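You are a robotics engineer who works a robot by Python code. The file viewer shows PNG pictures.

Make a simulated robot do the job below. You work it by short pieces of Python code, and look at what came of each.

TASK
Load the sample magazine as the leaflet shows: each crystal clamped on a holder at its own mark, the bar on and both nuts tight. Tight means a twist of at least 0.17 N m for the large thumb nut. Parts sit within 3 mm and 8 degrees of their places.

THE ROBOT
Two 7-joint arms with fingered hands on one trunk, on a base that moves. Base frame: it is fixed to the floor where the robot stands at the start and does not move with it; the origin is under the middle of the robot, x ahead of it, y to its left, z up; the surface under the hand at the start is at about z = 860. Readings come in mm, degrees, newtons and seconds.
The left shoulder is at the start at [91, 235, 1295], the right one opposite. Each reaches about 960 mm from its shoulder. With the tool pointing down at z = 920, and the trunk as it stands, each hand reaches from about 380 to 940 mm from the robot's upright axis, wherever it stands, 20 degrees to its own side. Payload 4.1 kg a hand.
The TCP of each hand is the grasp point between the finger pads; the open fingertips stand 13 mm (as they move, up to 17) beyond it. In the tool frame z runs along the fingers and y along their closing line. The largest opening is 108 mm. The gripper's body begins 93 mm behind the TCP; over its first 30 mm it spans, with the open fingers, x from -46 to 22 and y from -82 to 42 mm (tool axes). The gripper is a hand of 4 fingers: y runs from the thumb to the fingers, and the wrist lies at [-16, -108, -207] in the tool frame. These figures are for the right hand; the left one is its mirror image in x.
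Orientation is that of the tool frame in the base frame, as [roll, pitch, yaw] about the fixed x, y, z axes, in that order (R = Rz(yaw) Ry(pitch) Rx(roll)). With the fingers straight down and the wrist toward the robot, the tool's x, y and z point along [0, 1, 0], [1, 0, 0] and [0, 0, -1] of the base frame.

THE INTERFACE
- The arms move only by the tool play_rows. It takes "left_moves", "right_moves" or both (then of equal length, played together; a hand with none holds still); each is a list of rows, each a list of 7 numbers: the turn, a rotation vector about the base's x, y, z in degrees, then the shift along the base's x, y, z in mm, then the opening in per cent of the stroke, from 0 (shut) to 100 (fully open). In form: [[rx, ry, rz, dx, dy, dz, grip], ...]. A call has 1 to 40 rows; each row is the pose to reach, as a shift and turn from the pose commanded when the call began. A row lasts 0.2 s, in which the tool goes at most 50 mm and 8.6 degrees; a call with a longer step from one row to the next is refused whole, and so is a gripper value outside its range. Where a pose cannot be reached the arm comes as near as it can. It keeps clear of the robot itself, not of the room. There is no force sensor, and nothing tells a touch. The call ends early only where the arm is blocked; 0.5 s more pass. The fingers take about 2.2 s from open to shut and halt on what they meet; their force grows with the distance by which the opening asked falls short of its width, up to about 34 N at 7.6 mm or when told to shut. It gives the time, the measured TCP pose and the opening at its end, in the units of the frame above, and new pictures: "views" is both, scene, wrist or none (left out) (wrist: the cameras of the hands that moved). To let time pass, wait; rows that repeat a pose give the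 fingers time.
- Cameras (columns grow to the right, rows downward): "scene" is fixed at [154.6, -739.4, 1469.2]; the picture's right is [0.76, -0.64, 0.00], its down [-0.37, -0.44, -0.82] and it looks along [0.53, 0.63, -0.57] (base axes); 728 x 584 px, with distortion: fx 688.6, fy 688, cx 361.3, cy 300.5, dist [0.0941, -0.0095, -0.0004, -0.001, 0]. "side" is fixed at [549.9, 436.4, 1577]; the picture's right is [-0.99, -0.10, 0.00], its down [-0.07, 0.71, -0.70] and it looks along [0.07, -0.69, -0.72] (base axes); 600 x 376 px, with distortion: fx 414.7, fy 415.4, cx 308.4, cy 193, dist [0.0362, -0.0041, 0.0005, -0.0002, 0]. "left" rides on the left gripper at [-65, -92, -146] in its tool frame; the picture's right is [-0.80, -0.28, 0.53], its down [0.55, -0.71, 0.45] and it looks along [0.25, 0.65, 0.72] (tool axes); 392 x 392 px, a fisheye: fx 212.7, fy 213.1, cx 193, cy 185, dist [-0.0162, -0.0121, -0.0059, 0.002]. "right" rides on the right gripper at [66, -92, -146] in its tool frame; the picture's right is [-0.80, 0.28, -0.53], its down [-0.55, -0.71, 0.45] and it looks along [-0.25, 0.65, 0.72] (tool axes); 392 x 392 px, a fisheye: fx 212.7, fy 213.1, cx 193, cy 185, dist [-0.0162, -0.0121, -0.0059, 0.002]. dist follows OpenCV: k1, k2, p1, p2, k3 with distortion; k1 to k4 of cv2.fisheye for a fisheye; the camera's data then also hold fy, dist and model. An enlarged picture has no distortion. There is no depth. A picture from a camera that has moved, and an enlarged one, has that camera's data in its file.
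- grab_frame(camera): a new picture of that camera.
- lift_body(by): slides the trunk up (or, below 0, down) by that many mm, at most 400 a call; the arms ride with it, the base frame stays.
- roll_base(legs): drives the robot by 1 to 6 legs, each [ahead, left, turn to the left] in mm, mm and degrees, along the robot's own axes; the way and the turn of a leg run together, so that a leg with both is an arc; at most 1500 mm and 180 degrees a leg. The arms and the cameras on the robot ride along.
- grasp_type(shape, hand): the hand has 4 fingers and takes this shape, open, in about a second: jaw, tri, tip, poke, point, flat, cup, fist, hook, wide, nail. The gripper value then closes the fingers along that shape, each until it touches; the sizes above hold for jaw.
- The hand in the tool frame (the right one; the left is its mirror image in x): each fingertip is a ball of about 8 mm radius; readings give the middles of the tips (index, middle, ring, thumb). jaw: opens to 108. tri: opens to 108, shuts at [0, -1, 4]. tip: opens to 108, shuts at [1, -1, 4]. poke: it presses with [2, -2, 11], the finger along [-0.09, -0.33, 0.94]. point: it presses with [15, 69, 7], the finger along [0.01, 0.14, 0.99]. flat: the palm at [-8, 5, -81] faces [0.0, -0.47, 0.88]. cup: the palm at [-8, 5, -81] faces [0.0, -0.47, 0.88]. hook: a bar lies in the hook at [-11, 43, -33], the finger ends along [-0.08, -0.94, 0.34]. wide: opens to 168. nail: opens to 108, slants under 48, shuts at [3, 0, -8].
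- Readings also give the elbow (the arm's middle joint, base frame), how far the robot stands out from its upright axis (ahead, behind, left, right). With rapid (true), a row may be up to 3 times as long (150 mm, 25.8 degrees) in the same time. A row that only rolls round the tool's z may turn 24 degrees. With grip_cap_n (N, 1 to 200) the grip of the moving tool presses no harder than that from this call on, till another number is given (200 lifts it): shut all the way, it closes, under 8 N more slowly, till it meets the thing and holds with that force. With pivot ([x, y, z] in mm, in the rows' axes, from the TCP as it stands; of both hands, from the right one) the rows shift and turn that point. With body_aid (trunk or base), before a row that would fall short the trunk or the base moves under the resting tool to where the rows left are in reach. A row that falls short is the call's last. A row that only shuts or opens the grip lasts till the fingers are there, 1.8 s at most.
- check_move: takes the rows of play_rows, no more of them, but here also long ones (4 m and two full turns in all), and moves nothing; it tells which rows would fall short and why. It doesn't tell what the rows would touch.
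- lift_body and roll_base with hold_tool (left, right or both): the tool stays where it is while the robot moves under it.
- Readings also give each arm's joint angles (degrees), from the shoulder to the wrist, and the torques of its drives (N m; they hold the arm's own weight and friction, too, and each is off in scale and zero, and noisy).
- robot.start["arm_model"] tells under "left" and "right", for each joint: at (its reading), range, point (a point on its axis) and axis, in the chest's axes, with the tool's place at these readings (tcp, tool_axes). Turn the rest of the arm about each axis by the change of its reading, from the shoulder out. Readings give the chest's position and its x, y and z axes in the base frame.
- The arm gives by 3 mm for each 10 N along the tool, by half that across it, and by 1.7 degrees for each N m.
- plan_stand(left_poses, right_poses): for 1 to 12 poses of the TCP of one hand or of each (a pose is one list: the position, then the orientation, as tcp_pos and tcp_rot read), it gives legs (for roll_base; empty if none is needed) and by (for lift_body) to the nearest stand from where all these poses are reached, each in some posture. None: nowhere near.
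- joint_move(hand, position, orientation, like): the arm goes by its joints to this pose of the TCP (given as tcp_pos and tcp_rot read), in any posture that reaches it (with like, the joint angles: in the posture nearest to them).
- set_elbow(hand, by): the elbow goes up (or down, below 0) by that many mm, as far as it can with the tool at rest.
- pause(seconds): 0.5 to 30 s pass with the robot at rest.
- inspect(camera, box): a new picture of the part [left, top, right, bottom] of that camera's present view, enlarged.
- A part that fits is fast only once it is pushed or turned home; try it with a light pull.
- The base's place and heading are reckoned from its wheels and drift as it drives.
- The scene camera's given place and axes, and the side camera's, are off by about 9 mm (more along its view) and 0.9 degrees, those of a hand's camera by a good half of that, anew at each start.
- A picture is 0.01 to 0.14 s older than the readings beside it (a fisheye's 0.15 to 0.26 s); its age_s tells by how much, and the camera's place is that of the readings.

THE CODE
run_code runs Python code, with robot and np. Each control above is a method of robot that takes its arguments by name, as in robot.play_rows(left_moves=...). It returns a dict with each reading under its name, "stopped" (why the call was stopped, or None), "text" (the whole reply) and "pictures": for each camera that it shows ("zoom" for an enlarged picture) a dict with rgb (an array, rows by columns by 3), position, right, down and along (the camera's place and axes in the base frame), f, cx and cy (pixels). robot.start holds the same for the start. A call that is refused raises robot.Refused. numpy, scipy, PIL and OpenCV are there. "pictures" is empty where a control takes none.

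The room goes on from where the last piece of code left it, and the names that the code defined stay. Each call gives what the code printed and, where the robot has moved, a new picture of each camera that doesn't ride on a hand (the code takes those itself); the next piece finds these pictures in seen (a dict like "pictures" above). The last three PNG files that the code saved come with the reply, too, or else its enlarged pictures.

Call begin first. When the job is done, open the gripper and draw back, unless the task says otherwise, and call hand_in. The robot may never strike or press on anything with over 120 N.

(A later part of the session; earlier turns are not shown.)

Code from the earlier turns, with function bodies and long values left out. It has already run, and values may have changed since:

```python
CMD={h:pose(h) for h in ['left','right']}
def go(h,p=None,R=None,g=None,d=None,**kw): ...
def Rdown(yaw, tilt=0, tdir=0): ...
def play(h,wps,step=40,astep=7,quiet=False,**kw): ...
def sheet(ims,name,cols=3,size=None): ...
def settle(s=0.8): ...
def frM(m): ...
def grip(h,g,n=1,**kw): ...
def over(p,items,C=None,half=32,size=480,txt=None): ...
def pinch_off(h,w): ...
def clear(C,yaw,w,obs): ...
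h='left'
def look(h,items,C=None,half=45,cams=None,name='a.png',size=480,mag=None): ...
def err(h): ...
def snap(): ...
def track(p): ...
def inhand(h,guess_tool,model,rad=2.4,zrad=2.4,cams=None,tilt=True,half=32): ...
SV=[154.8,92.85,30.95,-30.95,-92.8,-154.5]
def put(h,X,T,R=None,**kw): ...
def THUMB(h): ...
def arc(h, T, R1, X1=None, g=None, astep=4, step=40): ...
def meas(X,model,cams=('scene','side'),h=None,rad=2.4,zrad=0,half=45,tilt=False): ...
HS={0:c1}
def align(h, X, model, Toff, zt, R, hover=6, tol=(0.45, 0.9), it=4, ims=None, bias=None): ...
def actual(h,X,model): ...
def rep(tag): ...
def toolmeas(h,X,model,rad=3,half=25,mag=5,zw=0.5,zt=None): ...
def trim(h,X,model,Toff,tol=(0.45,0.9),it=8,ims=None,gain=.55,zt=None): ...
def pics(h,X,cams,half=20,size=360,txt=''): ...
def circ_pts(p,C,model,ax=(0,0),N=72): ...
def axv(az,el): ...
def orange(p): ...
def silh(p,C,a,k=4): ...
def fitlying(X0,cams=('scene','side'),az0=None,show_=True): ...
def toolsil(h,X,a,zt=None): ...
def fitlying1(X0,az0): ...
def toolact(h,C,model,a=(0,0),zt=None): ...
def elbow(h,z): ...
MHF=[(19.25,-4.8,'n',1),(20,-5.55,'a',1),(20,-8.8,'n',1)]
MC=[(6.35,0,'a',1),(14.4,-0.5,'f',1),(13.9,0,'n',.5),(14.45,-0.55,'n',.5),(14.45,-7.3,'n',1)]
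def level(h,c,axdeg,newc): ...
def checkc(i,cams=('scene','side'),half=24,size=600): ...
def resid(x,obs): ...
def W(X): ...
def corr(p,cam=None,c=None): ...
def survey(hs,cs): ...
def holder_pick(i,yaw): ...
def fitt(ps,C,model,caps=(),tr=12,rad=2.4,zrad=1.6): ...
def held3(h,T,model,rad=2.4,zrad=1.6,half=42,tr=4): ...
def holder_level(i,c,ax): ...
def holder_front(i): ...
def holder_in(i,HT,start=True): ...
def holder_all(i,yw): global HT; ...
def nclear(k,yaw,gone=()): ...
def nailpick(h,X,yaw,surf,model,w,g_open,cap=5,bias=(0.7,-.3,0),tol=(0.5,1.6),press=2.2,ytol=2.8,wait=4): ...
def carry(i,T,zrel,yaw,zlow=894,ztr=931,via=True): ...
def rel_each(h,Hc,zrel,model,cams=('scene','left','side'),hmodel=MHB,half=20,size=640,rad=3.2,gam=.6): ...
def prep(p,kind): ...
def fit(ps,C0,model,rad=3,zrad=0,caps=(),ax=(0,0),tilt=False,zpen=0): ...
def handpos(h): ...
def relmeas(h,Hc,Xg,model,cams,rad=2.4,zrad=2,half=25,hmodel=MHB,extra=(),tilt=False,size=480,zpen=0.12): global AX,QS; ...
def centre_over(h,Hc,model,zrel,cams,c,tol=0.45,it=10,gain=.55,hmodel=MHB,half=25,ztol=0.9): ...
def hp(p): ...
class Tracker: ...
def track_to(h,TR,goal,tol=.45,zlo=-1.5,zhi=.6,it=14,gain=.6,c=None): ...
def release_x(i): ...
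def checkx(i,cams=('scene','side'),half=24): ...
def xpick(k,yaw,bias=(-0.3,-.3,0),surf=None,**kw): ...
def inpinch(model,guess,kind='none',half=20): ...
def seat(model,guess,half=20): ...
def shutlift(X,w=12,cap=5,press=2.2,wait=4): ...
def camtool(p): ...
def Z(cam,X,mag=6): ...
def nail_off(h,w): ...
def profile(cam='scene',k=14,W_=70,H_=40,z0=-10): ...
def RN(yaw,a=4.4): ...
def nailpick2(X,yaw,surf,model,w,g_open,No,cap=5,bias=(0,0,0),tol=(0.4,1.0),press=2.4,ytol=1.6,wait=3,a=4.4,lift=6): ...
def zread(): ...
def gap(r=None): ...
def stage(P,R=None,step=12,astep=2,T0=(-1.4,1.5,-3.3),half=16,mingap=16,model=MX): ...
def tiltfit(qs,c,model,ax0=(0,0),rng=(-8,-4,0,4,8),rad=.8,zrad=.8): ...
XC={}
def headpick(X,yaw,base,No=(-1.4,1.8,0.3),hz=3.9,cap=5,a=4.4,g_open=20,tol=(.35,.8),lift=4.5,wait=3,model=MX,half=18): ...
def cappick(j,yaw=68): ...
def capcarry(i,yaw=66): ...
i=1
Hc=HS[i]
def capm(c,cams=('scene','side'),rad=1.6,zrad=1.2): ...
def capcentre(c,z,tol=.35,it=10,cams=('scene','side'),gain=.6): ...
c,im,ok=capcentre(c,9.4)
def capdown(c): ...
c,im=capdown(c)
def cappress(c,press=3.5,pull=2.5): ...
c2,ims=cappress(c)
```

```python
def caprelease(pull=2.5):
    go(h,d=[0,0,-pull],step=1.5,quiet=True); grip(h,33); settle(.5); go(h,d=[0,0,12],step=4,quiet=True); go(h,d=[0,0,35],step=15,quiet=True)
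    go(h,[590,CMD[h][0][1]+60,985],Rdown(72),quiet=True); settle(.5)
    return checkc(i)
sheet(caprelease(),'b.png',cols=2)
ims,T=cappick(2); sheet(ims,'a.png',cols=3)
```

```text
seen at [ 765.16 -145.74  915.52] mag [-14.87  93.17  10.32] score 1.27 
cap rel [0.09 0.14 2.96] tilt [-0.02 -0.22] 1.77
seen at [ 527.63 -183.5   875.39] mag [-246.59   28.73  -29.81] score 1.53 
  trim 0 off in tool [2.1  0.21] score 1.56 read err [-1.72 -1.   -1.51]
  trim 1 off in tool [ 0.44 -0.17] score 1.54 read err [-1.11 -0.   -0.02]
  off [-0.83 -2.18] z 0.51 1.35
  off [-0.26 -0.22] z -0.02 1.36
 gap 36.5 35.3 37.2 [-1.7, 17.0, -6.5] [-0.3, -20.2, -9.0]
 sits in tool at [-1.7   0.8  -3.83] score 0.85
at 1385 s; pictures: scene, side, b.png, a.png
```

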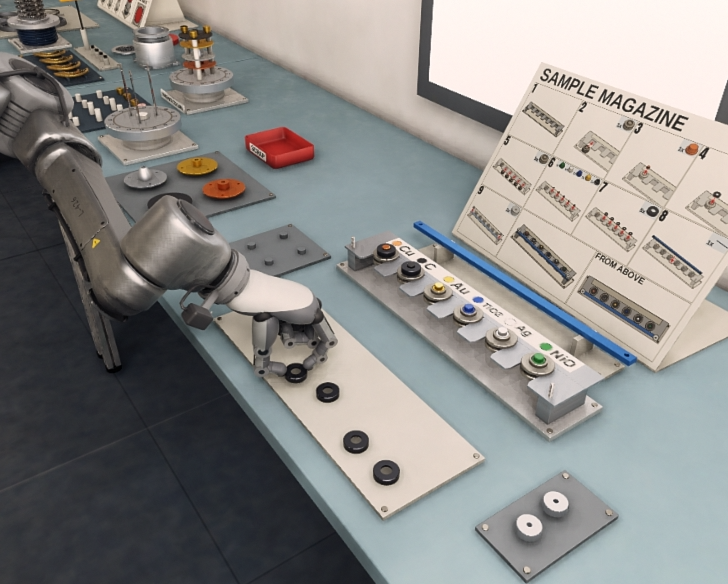

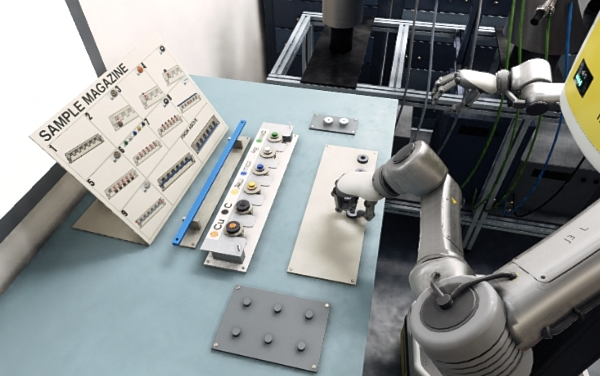

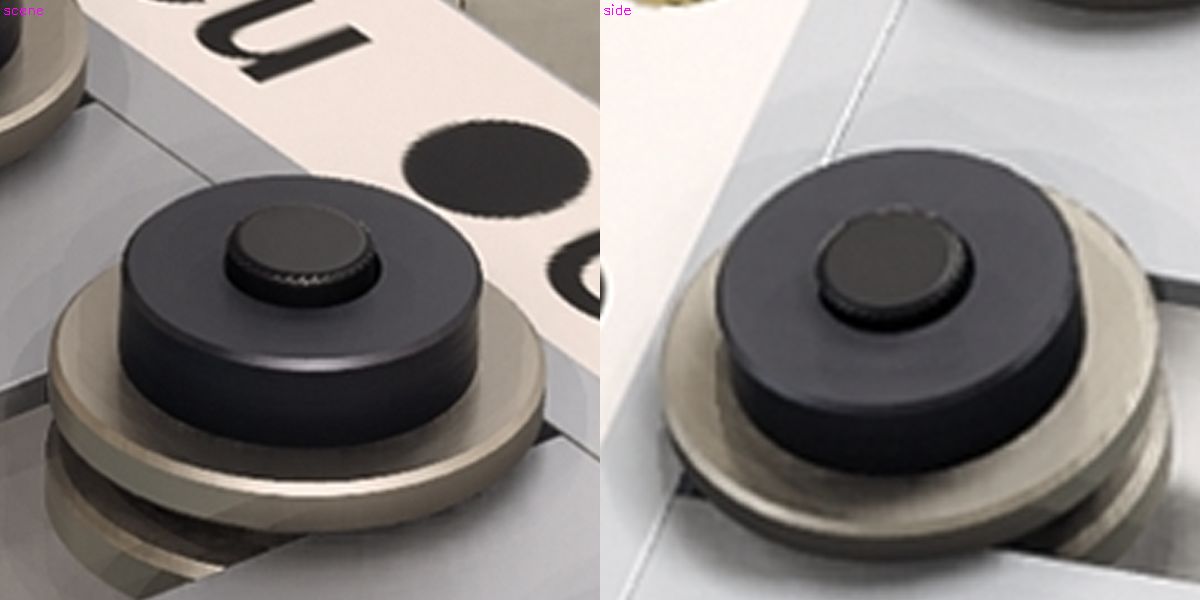

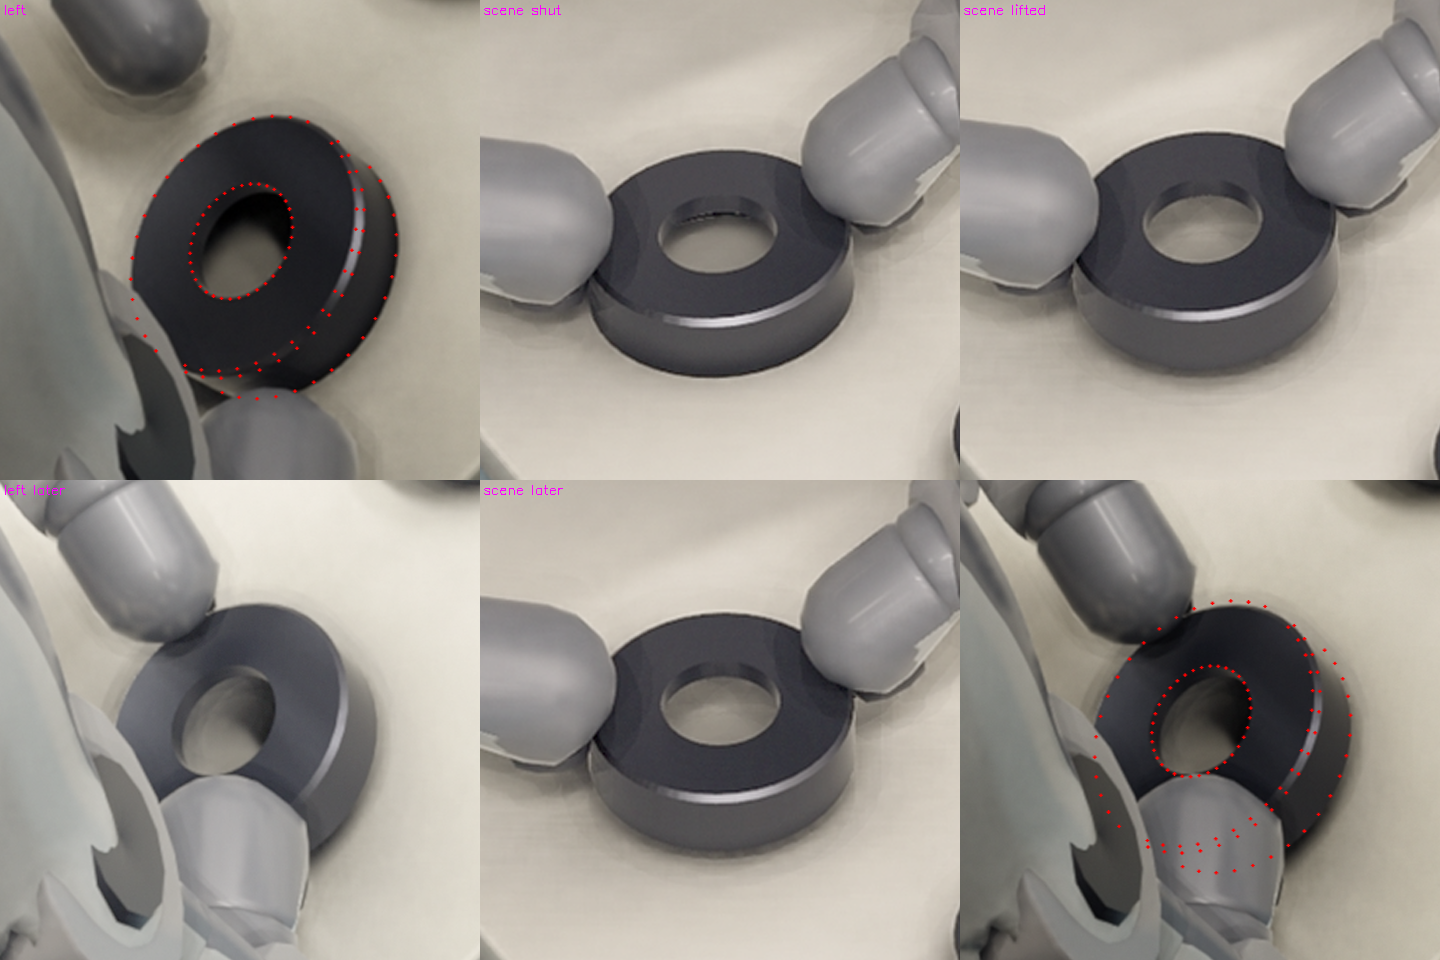

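```python
NC=(0.4,1.8,0.3); TCp=np.array([-1.2,2.0,-2.8])
def capcarry(i,yaw=66):
    Hc=HS[i]; R=RN(yaw,2.8); Ph=Hc+[0,0,16.5]-R.apply(TCp); P0,R0=CMD[h]
    play(h,[(np.r_[P0[:2],885],R0,0,5),(np.r_[frM([-150,SV[i],0])[:2],887],R,0,12)],astep=2.5,quiet=True); settle(.5); print('gap',gap())
    if gap()<33: raise RuntimeError('lost')
    play(h,[(np.r_[frM([-110,SV[i],0])[:2],936],R,0,9),(np.r_[Ph[:2],936],R,0,10),(Ph,R,0,3)],quiet=True); settle(.5); print('gap',gap())
    if gap()<33: raise RuntimeError('lost')
    c,im=relmeas(h,Hc,Hc+[0,0,16.5],MC,['scene','side'],rad=3.6,zrad=2,half=28,hmodel=MHF,zpen=.02,tilt=True)
    c,sc,ax=tiltfit(QS,c,MC,ax0=AX,rng=(-8,-4,0,4,8),rad=1.2,zrad=.8); print(c-Hc,sc,np.degrees(ax))
    return c,ax,sc,[over(p,[(c,MC,ax)],C=c-[0,0,6],half=28,txt=p['cam']) for p in QS]
def capalign(c,ax):
    level(h,c,np.degrees(ax),Hc+[0,0,14.5]); c,im=capm(Hc+[0,0,14.5],rad=2.8,zrad=1.6)
    if np.hypot(*np.degrees(AX))>2: level(h,c,np.degrees(AX)*.8,Hc+[0,0,13]); c,im=capm(Hc+[0,0,13],rad=2.4)
    return capcentre(c,9.4)
i=2; Hc=HS[i]
c,ax,sc,im0=capcarry(i); sheet(im0,'b.png',cols=2)
if sc>1.25:
    c,im,ok=capalign(c,ax); print(ok,gap()); sheet(im,'a.png',cols=2)
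```

```text
gap 37.2
gap 36.1
  rel [-0.17 -2.08 15.22] guess [ 0.   0.  16.5] score 1.28 open 18.0 err [ 1.01 -0.12 -0.17] [ 3.36 -5.68]
    1.67 [ 0.49 -1.62 15.72] [-4.64 -9.68]
    1.47 [ 0.41 -1.6  15.7 ] [-0.64 -9.68]
    1.42 [ 0.56 -1.75 15.48] [-4.64 -5.68]
    1.4 [ 0.54 -1.57 15.58] [ -4.64 -13.68]
[ 0.49 -1.61 15.7 ] 1.6714253192617607 [-4.8  -9.39]
  rel [-0.38 -0.64 15.49] guess [ 0.   0.  14.5] score 1.59 open 18.4 err [ 1.99 -1.46  3.12] [-0.46 -1.59]
  rel [ 0.05 -0.08  9.86] guess [-0.2  -0.33 10.31] score 1.36 open 18.3 err [ 1.9  -1.17  1.09] [ 0.08 -2.42]
True 36.1
at 1398 s; pictures: scene, side, b.png, a.png
```

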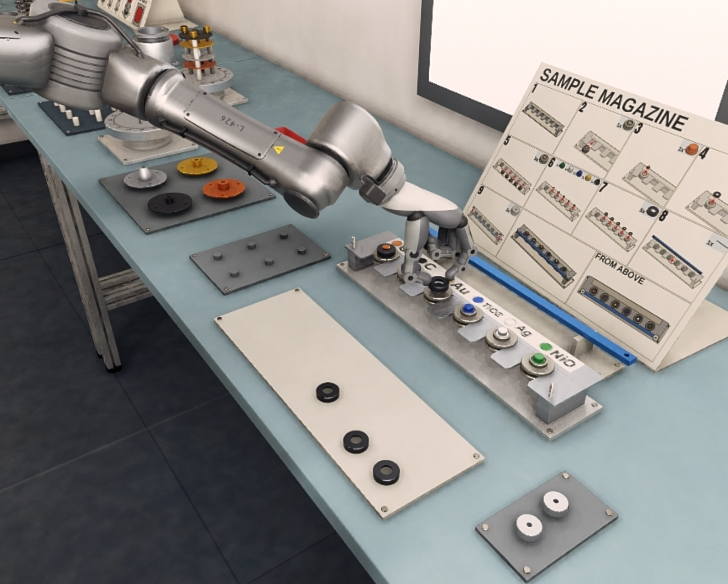

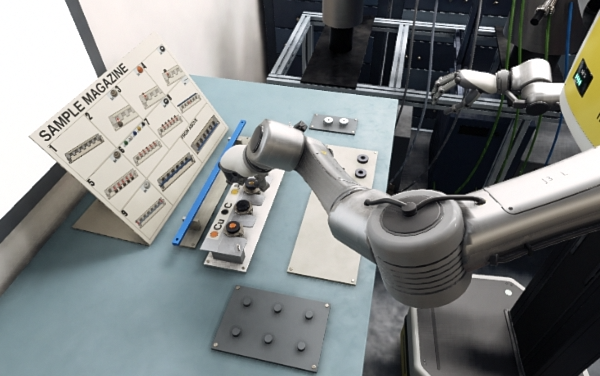

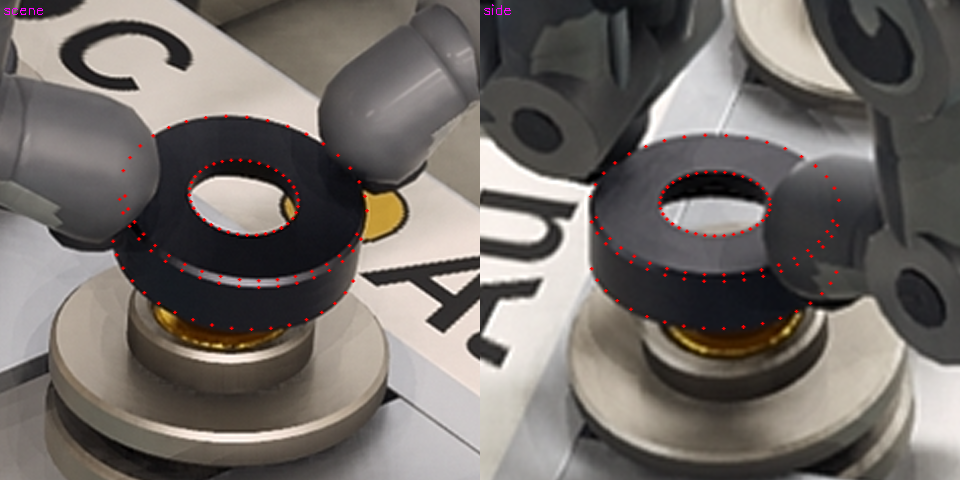

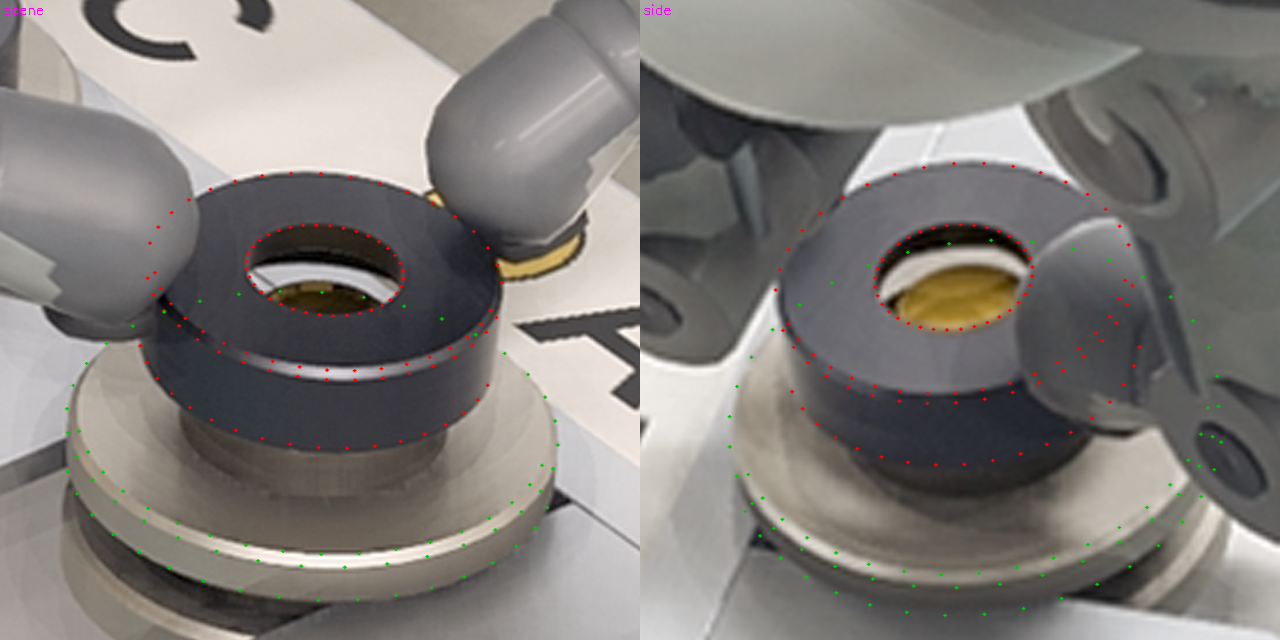

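```python
def capfinish(c):
    c,im=capdown(c)
    if (c-Hc)[2]>3.7 and (c-Hc)[2]<5.2:
        go(h,d=[0,0,-((c-Hc)[2]-3.2)],step=.8,quiet=True); settle(.5); c,im=capm(np.r_[c[:2],Hc[2]+3.4],rad=1.2,zrad=1.6)
    if (c-Hc)[2]<3.9:
        c2,ims=cappress(c); return c2,im[:1]+ims,True
    return c,im,False
c,ims,ok=capfinish(c); print(ok); sheet(ims,'a.png',cols=3,size=480)
```

```text
rel [0.43 0.1  6.25] guess [ 0.05 -0.08  7.82] score 1.48 open 18.7 err [ 2.3  -0.77  0.19] [-0.51 -1.91]
  rel [-0.27  0.94  5.12] guess [0.43 0.1  4.38] score 1.55 open 18.4 err [ 1.4  -0.37  0.69] [1.02 1.66]
  rel [-0.46  0.19  3.31] guess [-0.27  0.94  3.42] score 1.21 open 20.1 err [ 0.9  -0.57 -0.11] [-0.9   0.05]
  rel [-0.47  0.02  3.29] guess [-0.46  0.19  3.31] score 1.22 open 20.9 err [ 1.7  -0.47  2.09] [-1.24 -0.15]
pressed 36.3
  rel [-0.18 -0.59  3.09] guess [-0.46  0.19  4.11] score 1.01 open 13.8 err [1.4  0.03 0.09] [-0.27  0.22]
pulled 27.8
True
at 1407 s; pictures: scene, side, a.png
```

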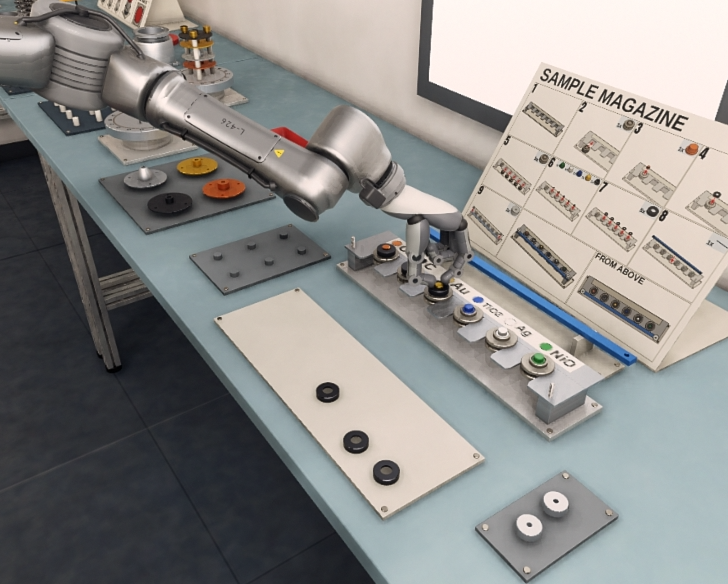

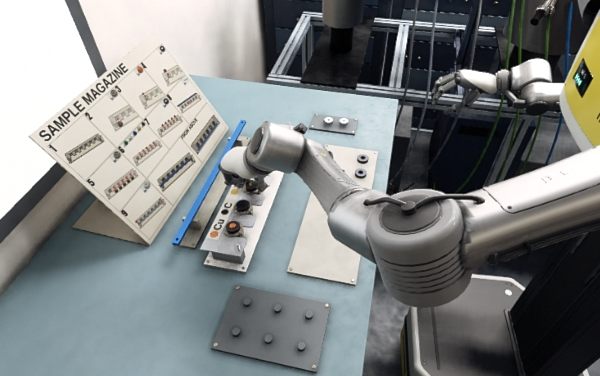

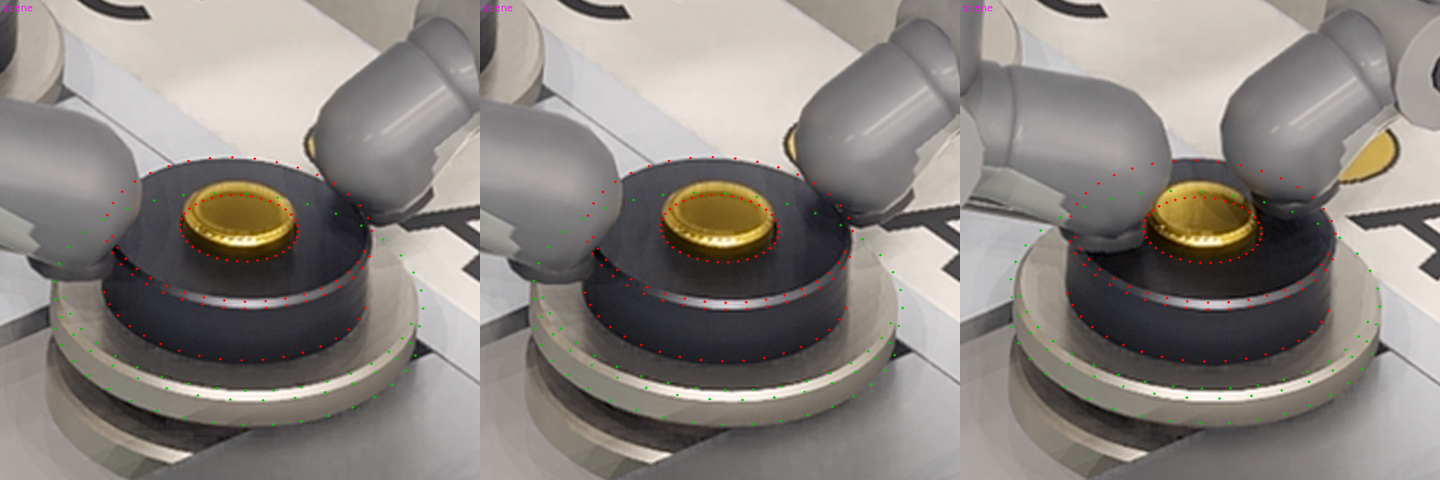

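```python
sheet(caprelease(pull=0),'b.png',cols=2)
ims,T=cappick(3); sheet(ims,'a.png',cols=3)
```

```text
seen at [ 758.74 -207.03  914.87] mag [-14.3   31.54   9.67] score 1.23 
cap rel [-0.44 -0.38  3.51] tilt [-0.11 -0.44] 1.74
seen at [ 538.76 -233.82  875.37] mag [-229.83  -20.    -29.83] score 1.53 
  trim 0 off in tool [ 1.85 -1.81] score 1.58 read err [ 0.7  -2.36  0.49]
  trim 1 off in tool [-0.26 -0.29] score 1.57 read err [ 1.09 -1.87  0.36]
  off [-1.08 -0.83] z 0.44 1.36
  off [-0.36  0.66] z -0.07 1.4
 gap 36.9 36.3 36.3 [-1.7, 17.0, -6.8] [-0.7, -19.3, -9.1]
 sits in tool at [-0.25  1.4  -3.81] score 0.90
at 1429 s; pictures: scene, side, b.png, a.png
```

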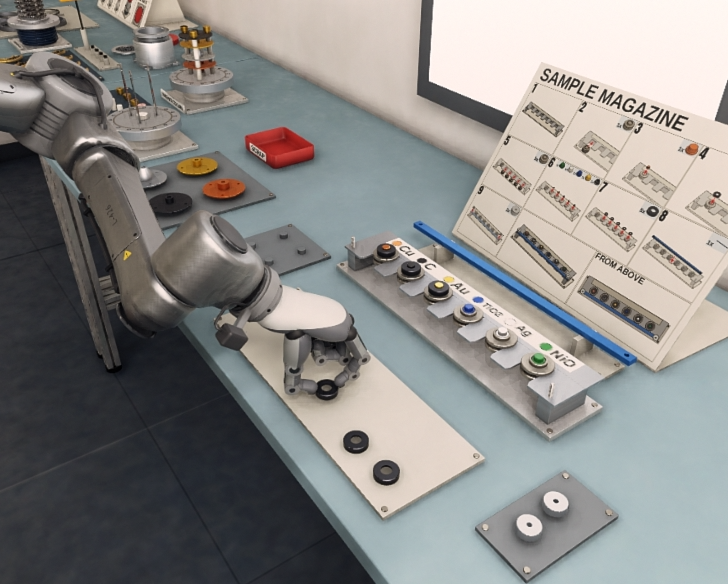

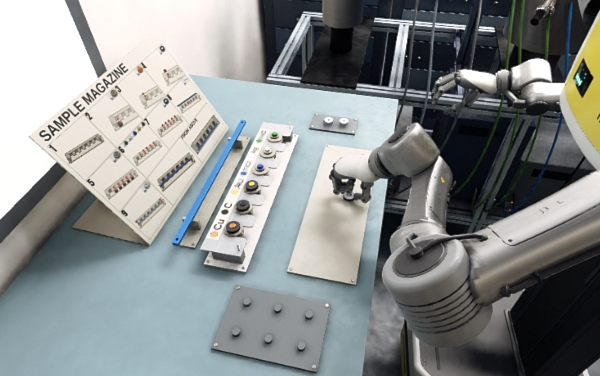

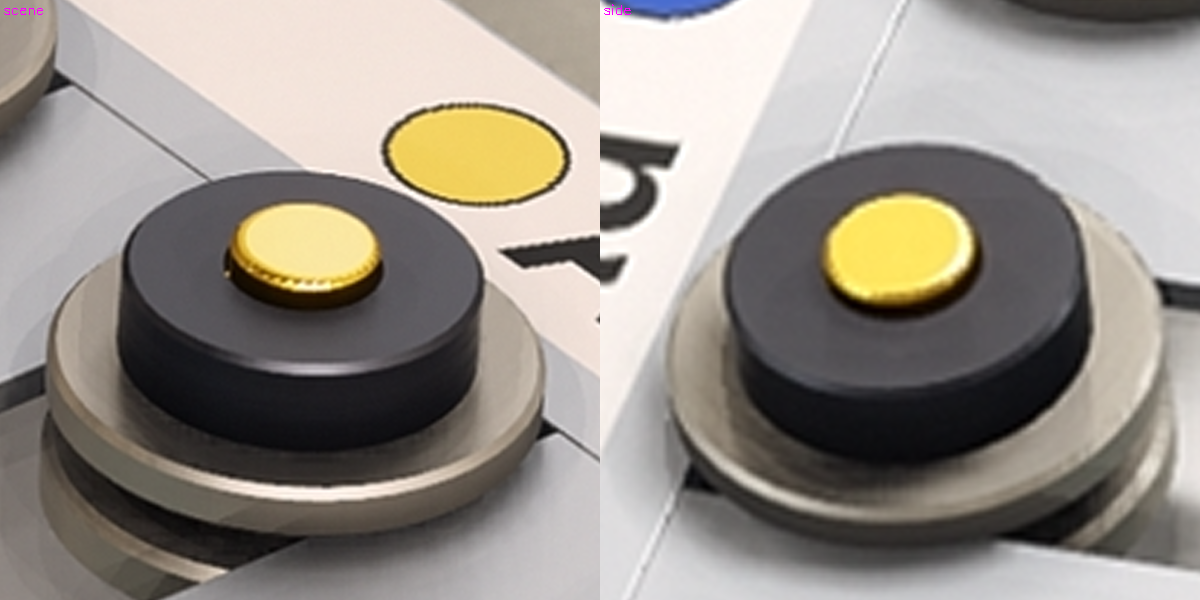

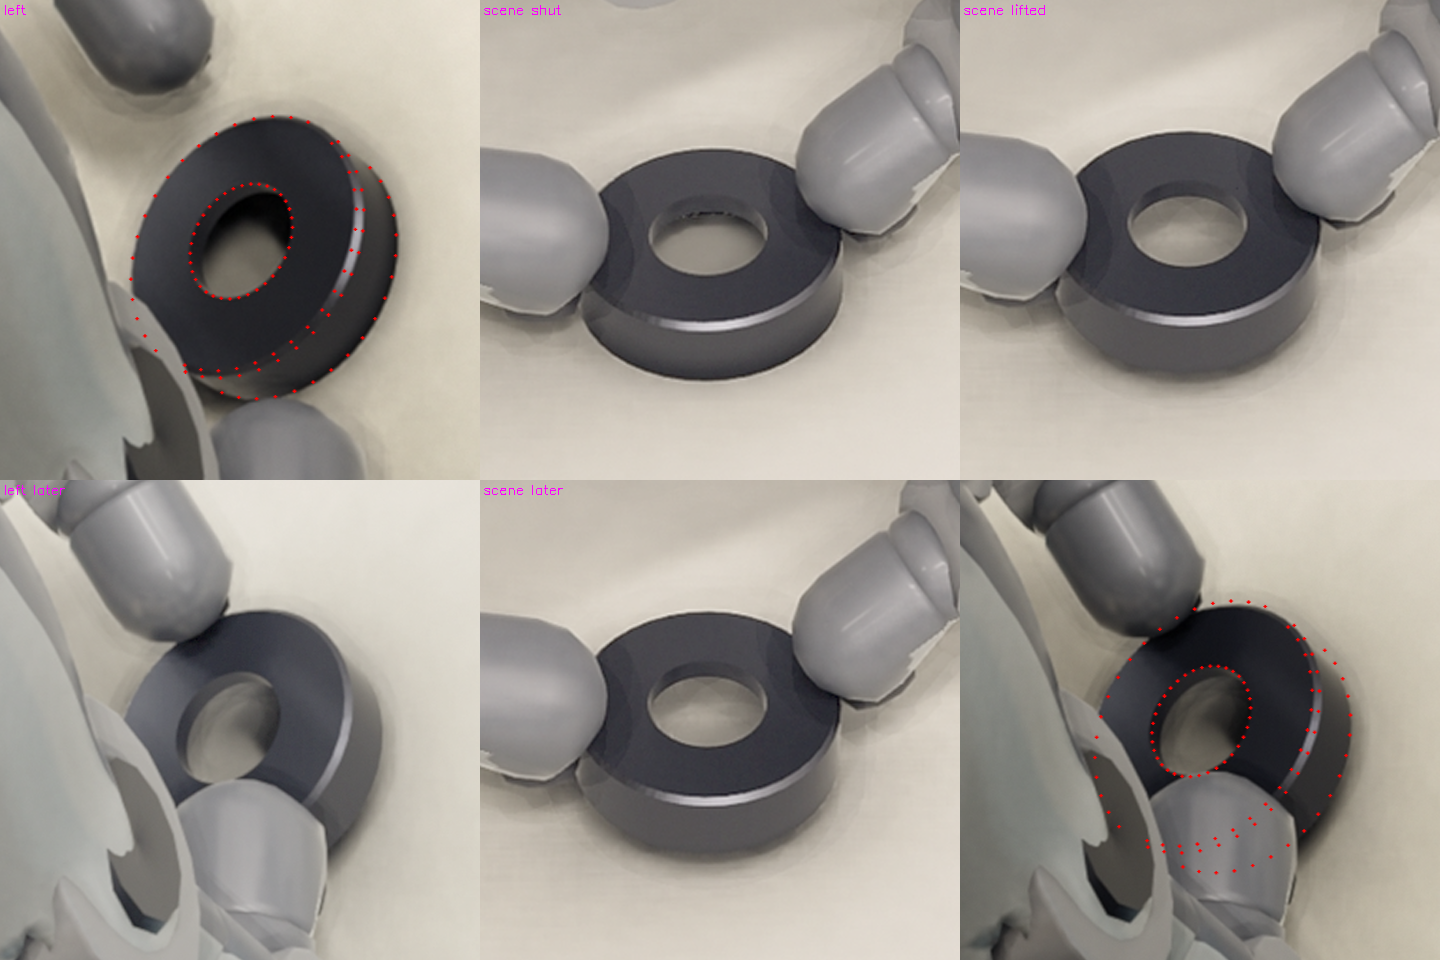

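```python
HS[2]=np.array([758.3,-207.4,915.26])
i=3; Hc=HS[i]
c,ax,sc,im0=capcarry(i); sheet(im0,'b.png',cols=2)
if sc>1.25:
    c,im,ok=capalign(c,ax); print(ok,gap()); sheet(im,'a.png',cols=2)
```

```text
gap 36.3
gap 36.3
  rel [ 1.8  -1.67 16.54] guess [ 0.   0.  16.5] score 1.55 open 20.5 err [ 1.59 -0.67  0.47] [-0.48 -8.88]
    1.58 [ 1.78 -1.67 16.54] [-0.48 -8.88]
    1.44 [ 1.79 -1.67 16.56] [-4.48 -8.88]
    1.35 [ 1.78 -1.57 16.51] [ -0.48 -12.88]
    1.35 [ 1.72 -1.67 16.61] [ 3.52 -8.88]
[ 1.79 -1.67 16.54] 1.5815537450367794 [-0.43 -8.89]
  rel [-2.86  0.5  13.37] guess [ 0.   0.  14.5] score 1.53 open 19.0 err [ 1.41 -1.35  0.1 ] [-4.98 -0.12]
  rel [ 0.82  1.68 12.36] guess [ 0.  0. 13.] score 1.57 open 19.1 err [ 0.71 -0.65 -0.45] [-0.61 -0.68]
  rel [ 1.54 -0.94 11.97] guess [ 0.07  0.22 11.5 ] score 1.48 open 18.8 err [ 2.45 -0.09 -1.09] [ 1.62 -1.86]
  rel [-0.16  0.22 10.73] guess [ 0.18 -0.17 11.5 ] score 1.41 open 18.8 err [ 0.72  0.94 -0.62] [ 1.84 -2.21]
  rel [-0.62  1.13 10.63] guess [-0.1   0.07  9.93] score 1.45 open 19.2 err [ 0.96 -0.61  0.38] [ 1.35 -2.11]
  rel [-0.11 -0.74 10.46] guess [-0.29  0.43  9.89] score 1.40 open 19.4 err [ 0.63 -0.01  1.12] [ 1.14 -1.86]
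  rel [-0.69 -0.07  9.25] guess [-0.08 -0.32  9.82] score 1.39 open 19.4 err [-0.3  -0.53 -0.44] [ 1.38 -2.38]
  rel [ 0.39 -0.63  9.09] guess [-0.32 -0.05  9.34] score 1.39 open 19.4 err [ 1.22 -0.25 -0.63] [ 1.43 -2.24]
  rel [ 0.69 -0.55  9.87] guess [ 0.12 -0.27  9.28] score 1.39 open 19.4 err [ 1.59 -1.61 -0.02] [ 1.12 -2.03]
  rel [-0.41  0.85  9.62] guess [ 0.24 -0.24  9.59] score 1.45 open 19.4 err [0.55 0.49 0.07] [ 0.86 -1.95]
  rel [0.84 0.36 9.37] guess [-0.2   0.32  9.49] score 1.43 open 19.4 err [ 3.54 -0.08 -0.7 ] [ 1.34 -2.47]
  rel [-0.56 -0.27  9.1 ] guess [0.3  0.12 9.39] score 1.42 open 19.4 err [ 2.08 -0.45 -1.01] [ 1.34 -2.3 ]
False 36.5
at 1451 s; pictures: scene, side, b.png, a.png
```

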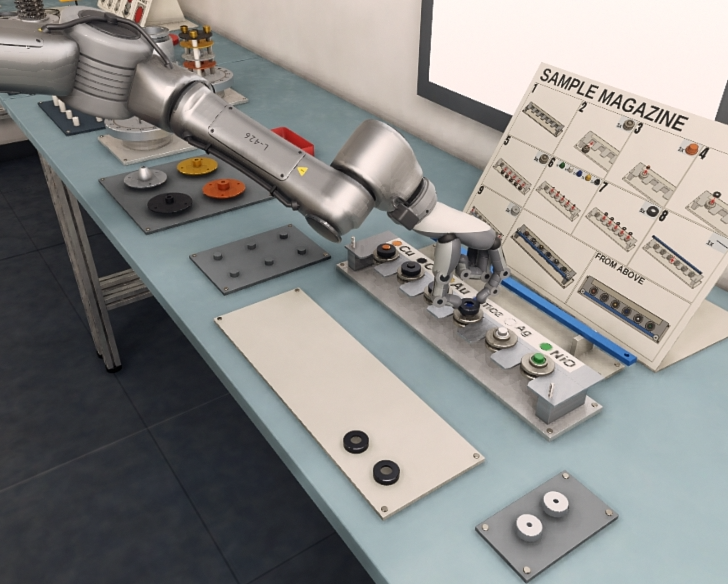

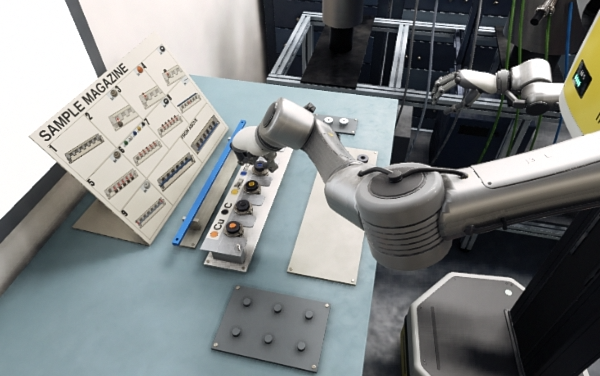

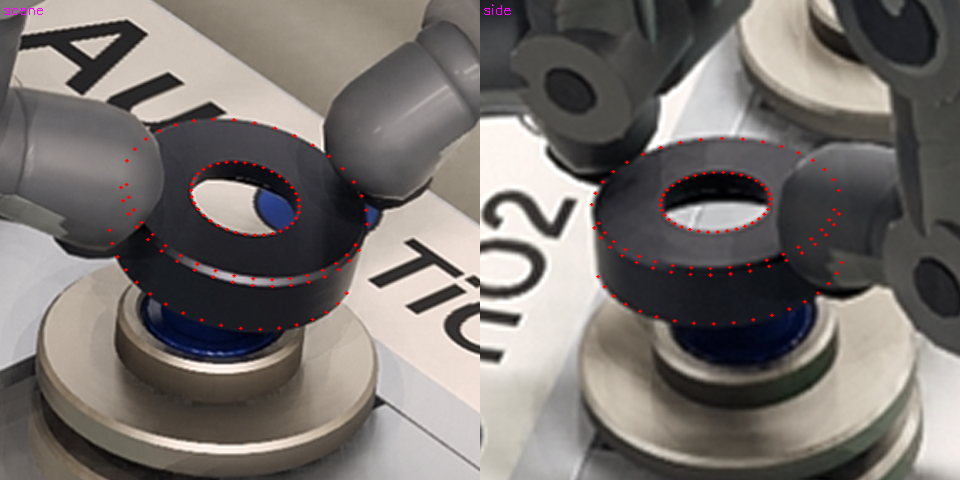

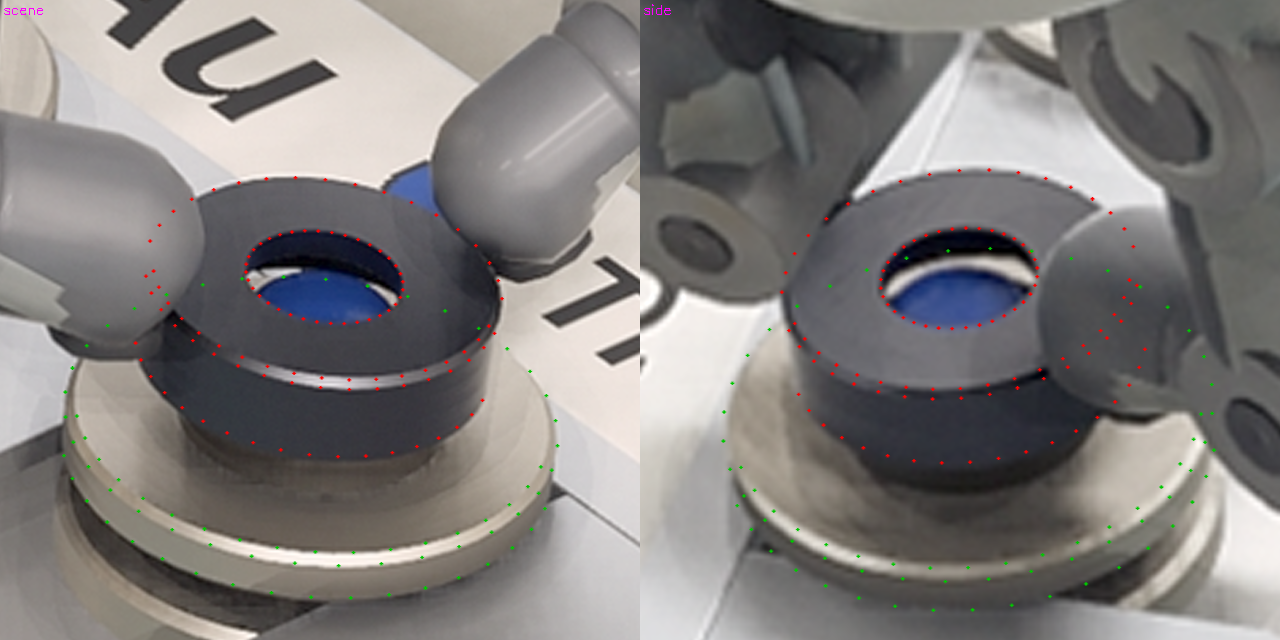

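```python
def cappress(c,press=3.5,pull=1.5):
    z0=CMD[h][0][2]; ims=[]
    go(h,d=[0,0,-press],step=.9,quiet=True); settle(.6); c1,im=capm(c,rad=1.2); ims.append(im[0]); print('pressed',gap())
    go(h,d=[0,0,press+pull],step=1.5,quiet=True); settle(.6); c2,im=capm(c+[0,0,.8],rad=1.2,zrad=2); ims.append(im[0]); print('pulled',gap())
    return c2,ims
CMD[h]=(CMD[h][0]+[.25,.1,0],CMD[h][1]) if False else CMD[h]
go(h,d=[.25,.1,-.3],quiet=True)
c,ims,ok=capfinish(c+[.25,.1,-.3]); print(ok); sheet(ims,'a.png',cols=3,size=480)
```

```text
rel [-1.02 -0.53  5.98] guess [-0.31 -0.17  6.76] score 1.42 open 20.1 err [ 1.03 -0.85 -0.51] [ 0.84 -3.12]
  rel [0.04 0.19 6.79] guess [-0.41 -0.21  5.98] score 1.47 open 20.1 err [ 0.61 -1.87  0.19] [ 1.2  -0.99]
  rel [0.47 0.4  5.13] guess [0.04 0.19 4.92] score 1.30 open 20.0 err [ 1.71 -0.57  0.69] [ 1.42 -0.74]
  rel [-0.25  0.3   3.58] guess [0.47 0.4  3.43] score 1.19 open 20.0 err [ 0.81 -0.27  1.39] [ 0.92 -0.73]
  rel [-0.32  0.48  3.3 ] guess [-0.25  0.3   3.58] score 1.22 open 21.1 err [ 1.11 -0.77  3.99] [-0.88  0.19]
pressed 37.5
  rel [-0.36 -0.21  3.31] guess [-0.25  0.3   4.38] score 1.23 open 20.1 err [ 0.21 -1.37 -1.81] [-0.48 -0.03]
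pulled 36.9
True
at 1460 s; pictures: scene, side, a.png
```

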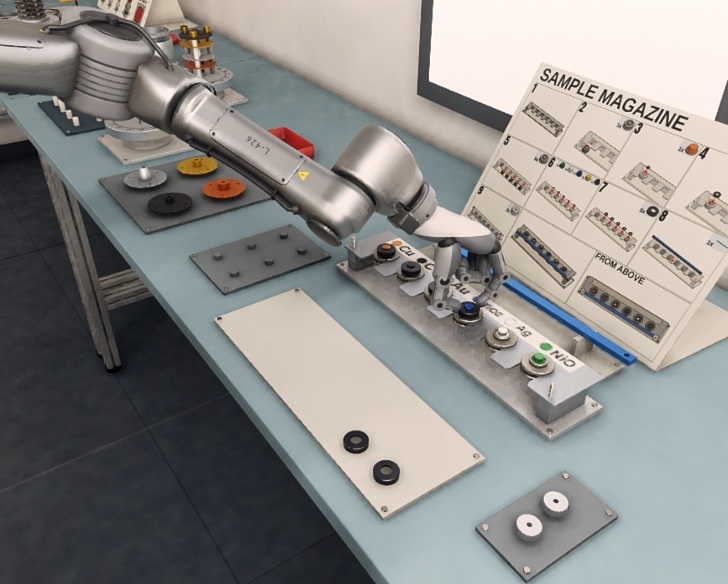

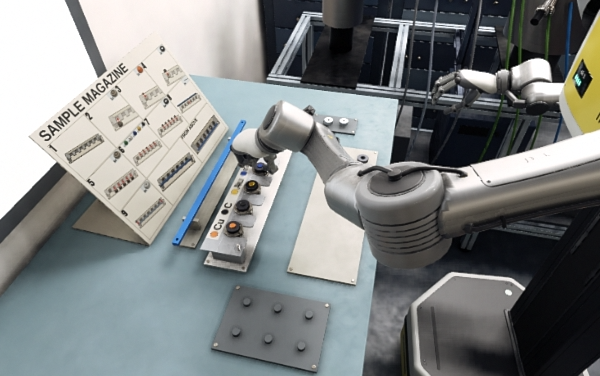

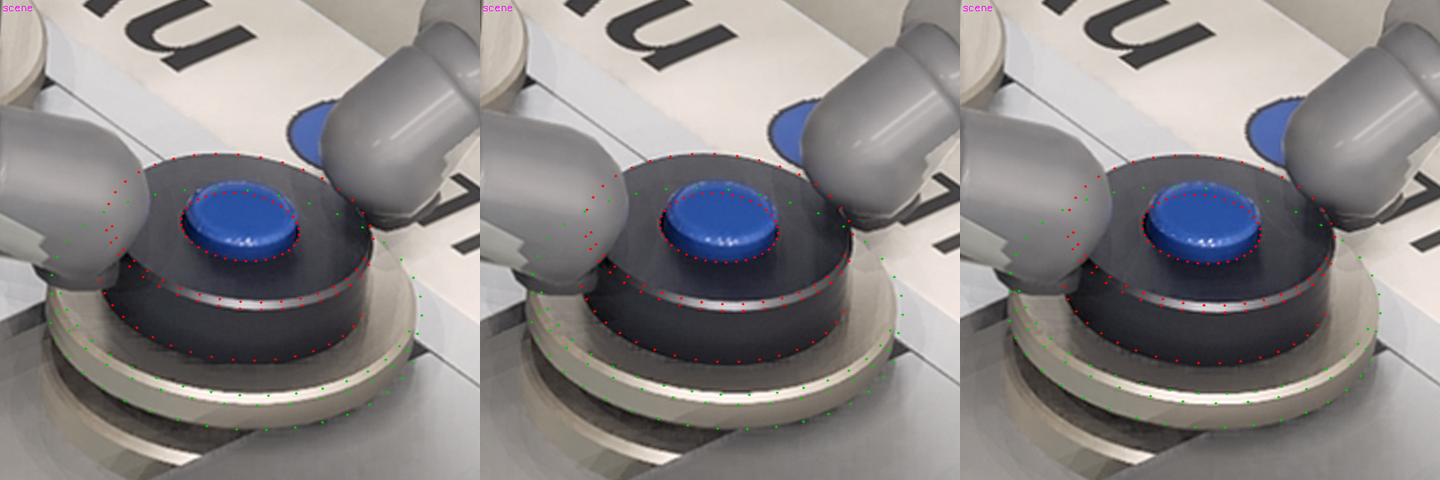

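```python
H3=HS[3].copy()
sheet(caprelease(pull=1.2),'b.png',cols=2); print(HS[3]-H3)
ims,T=cappick(4); sheet(ims,'a.png',cols=3)
```

```text
seen at [ 751.71 -268.46  914.84] mag [-14.33 -30.29   9.64] score 1.29 
cap rel [-0.57 -0.39  3.55] tilt [-0.27 -0.15] 1.78
[ 0.19  0.23 -0.39]
seen at [ 512.06 -318.2   875.19] mag [-246.79 -106.87  -30.01] score 1.55 
  trim 0 off in tool [ 1.26 -0.02] score 1.56 read err [-0.7  -0.96 -0.51]
  trim 1 off in tool [-0.18  0.26] score 1.49 read err [ 0.85 -0.2  -1.81]
  off [ 1.11 -1.76] z 0.26 1.39
  off [-0.24 -1.37] z 0.31 1.34
  off [0.09 0.63] z 0.46 1.39
 gap 37.1 37.1 37.1 [-2.3, 16.6, -8.2] [-0.1, -20.5, -9.5]
 sits in tool at [-0.01  1.24 -3.81] score 0.85
at 1483 s; pictures: scene, side, b.png, a.png
```

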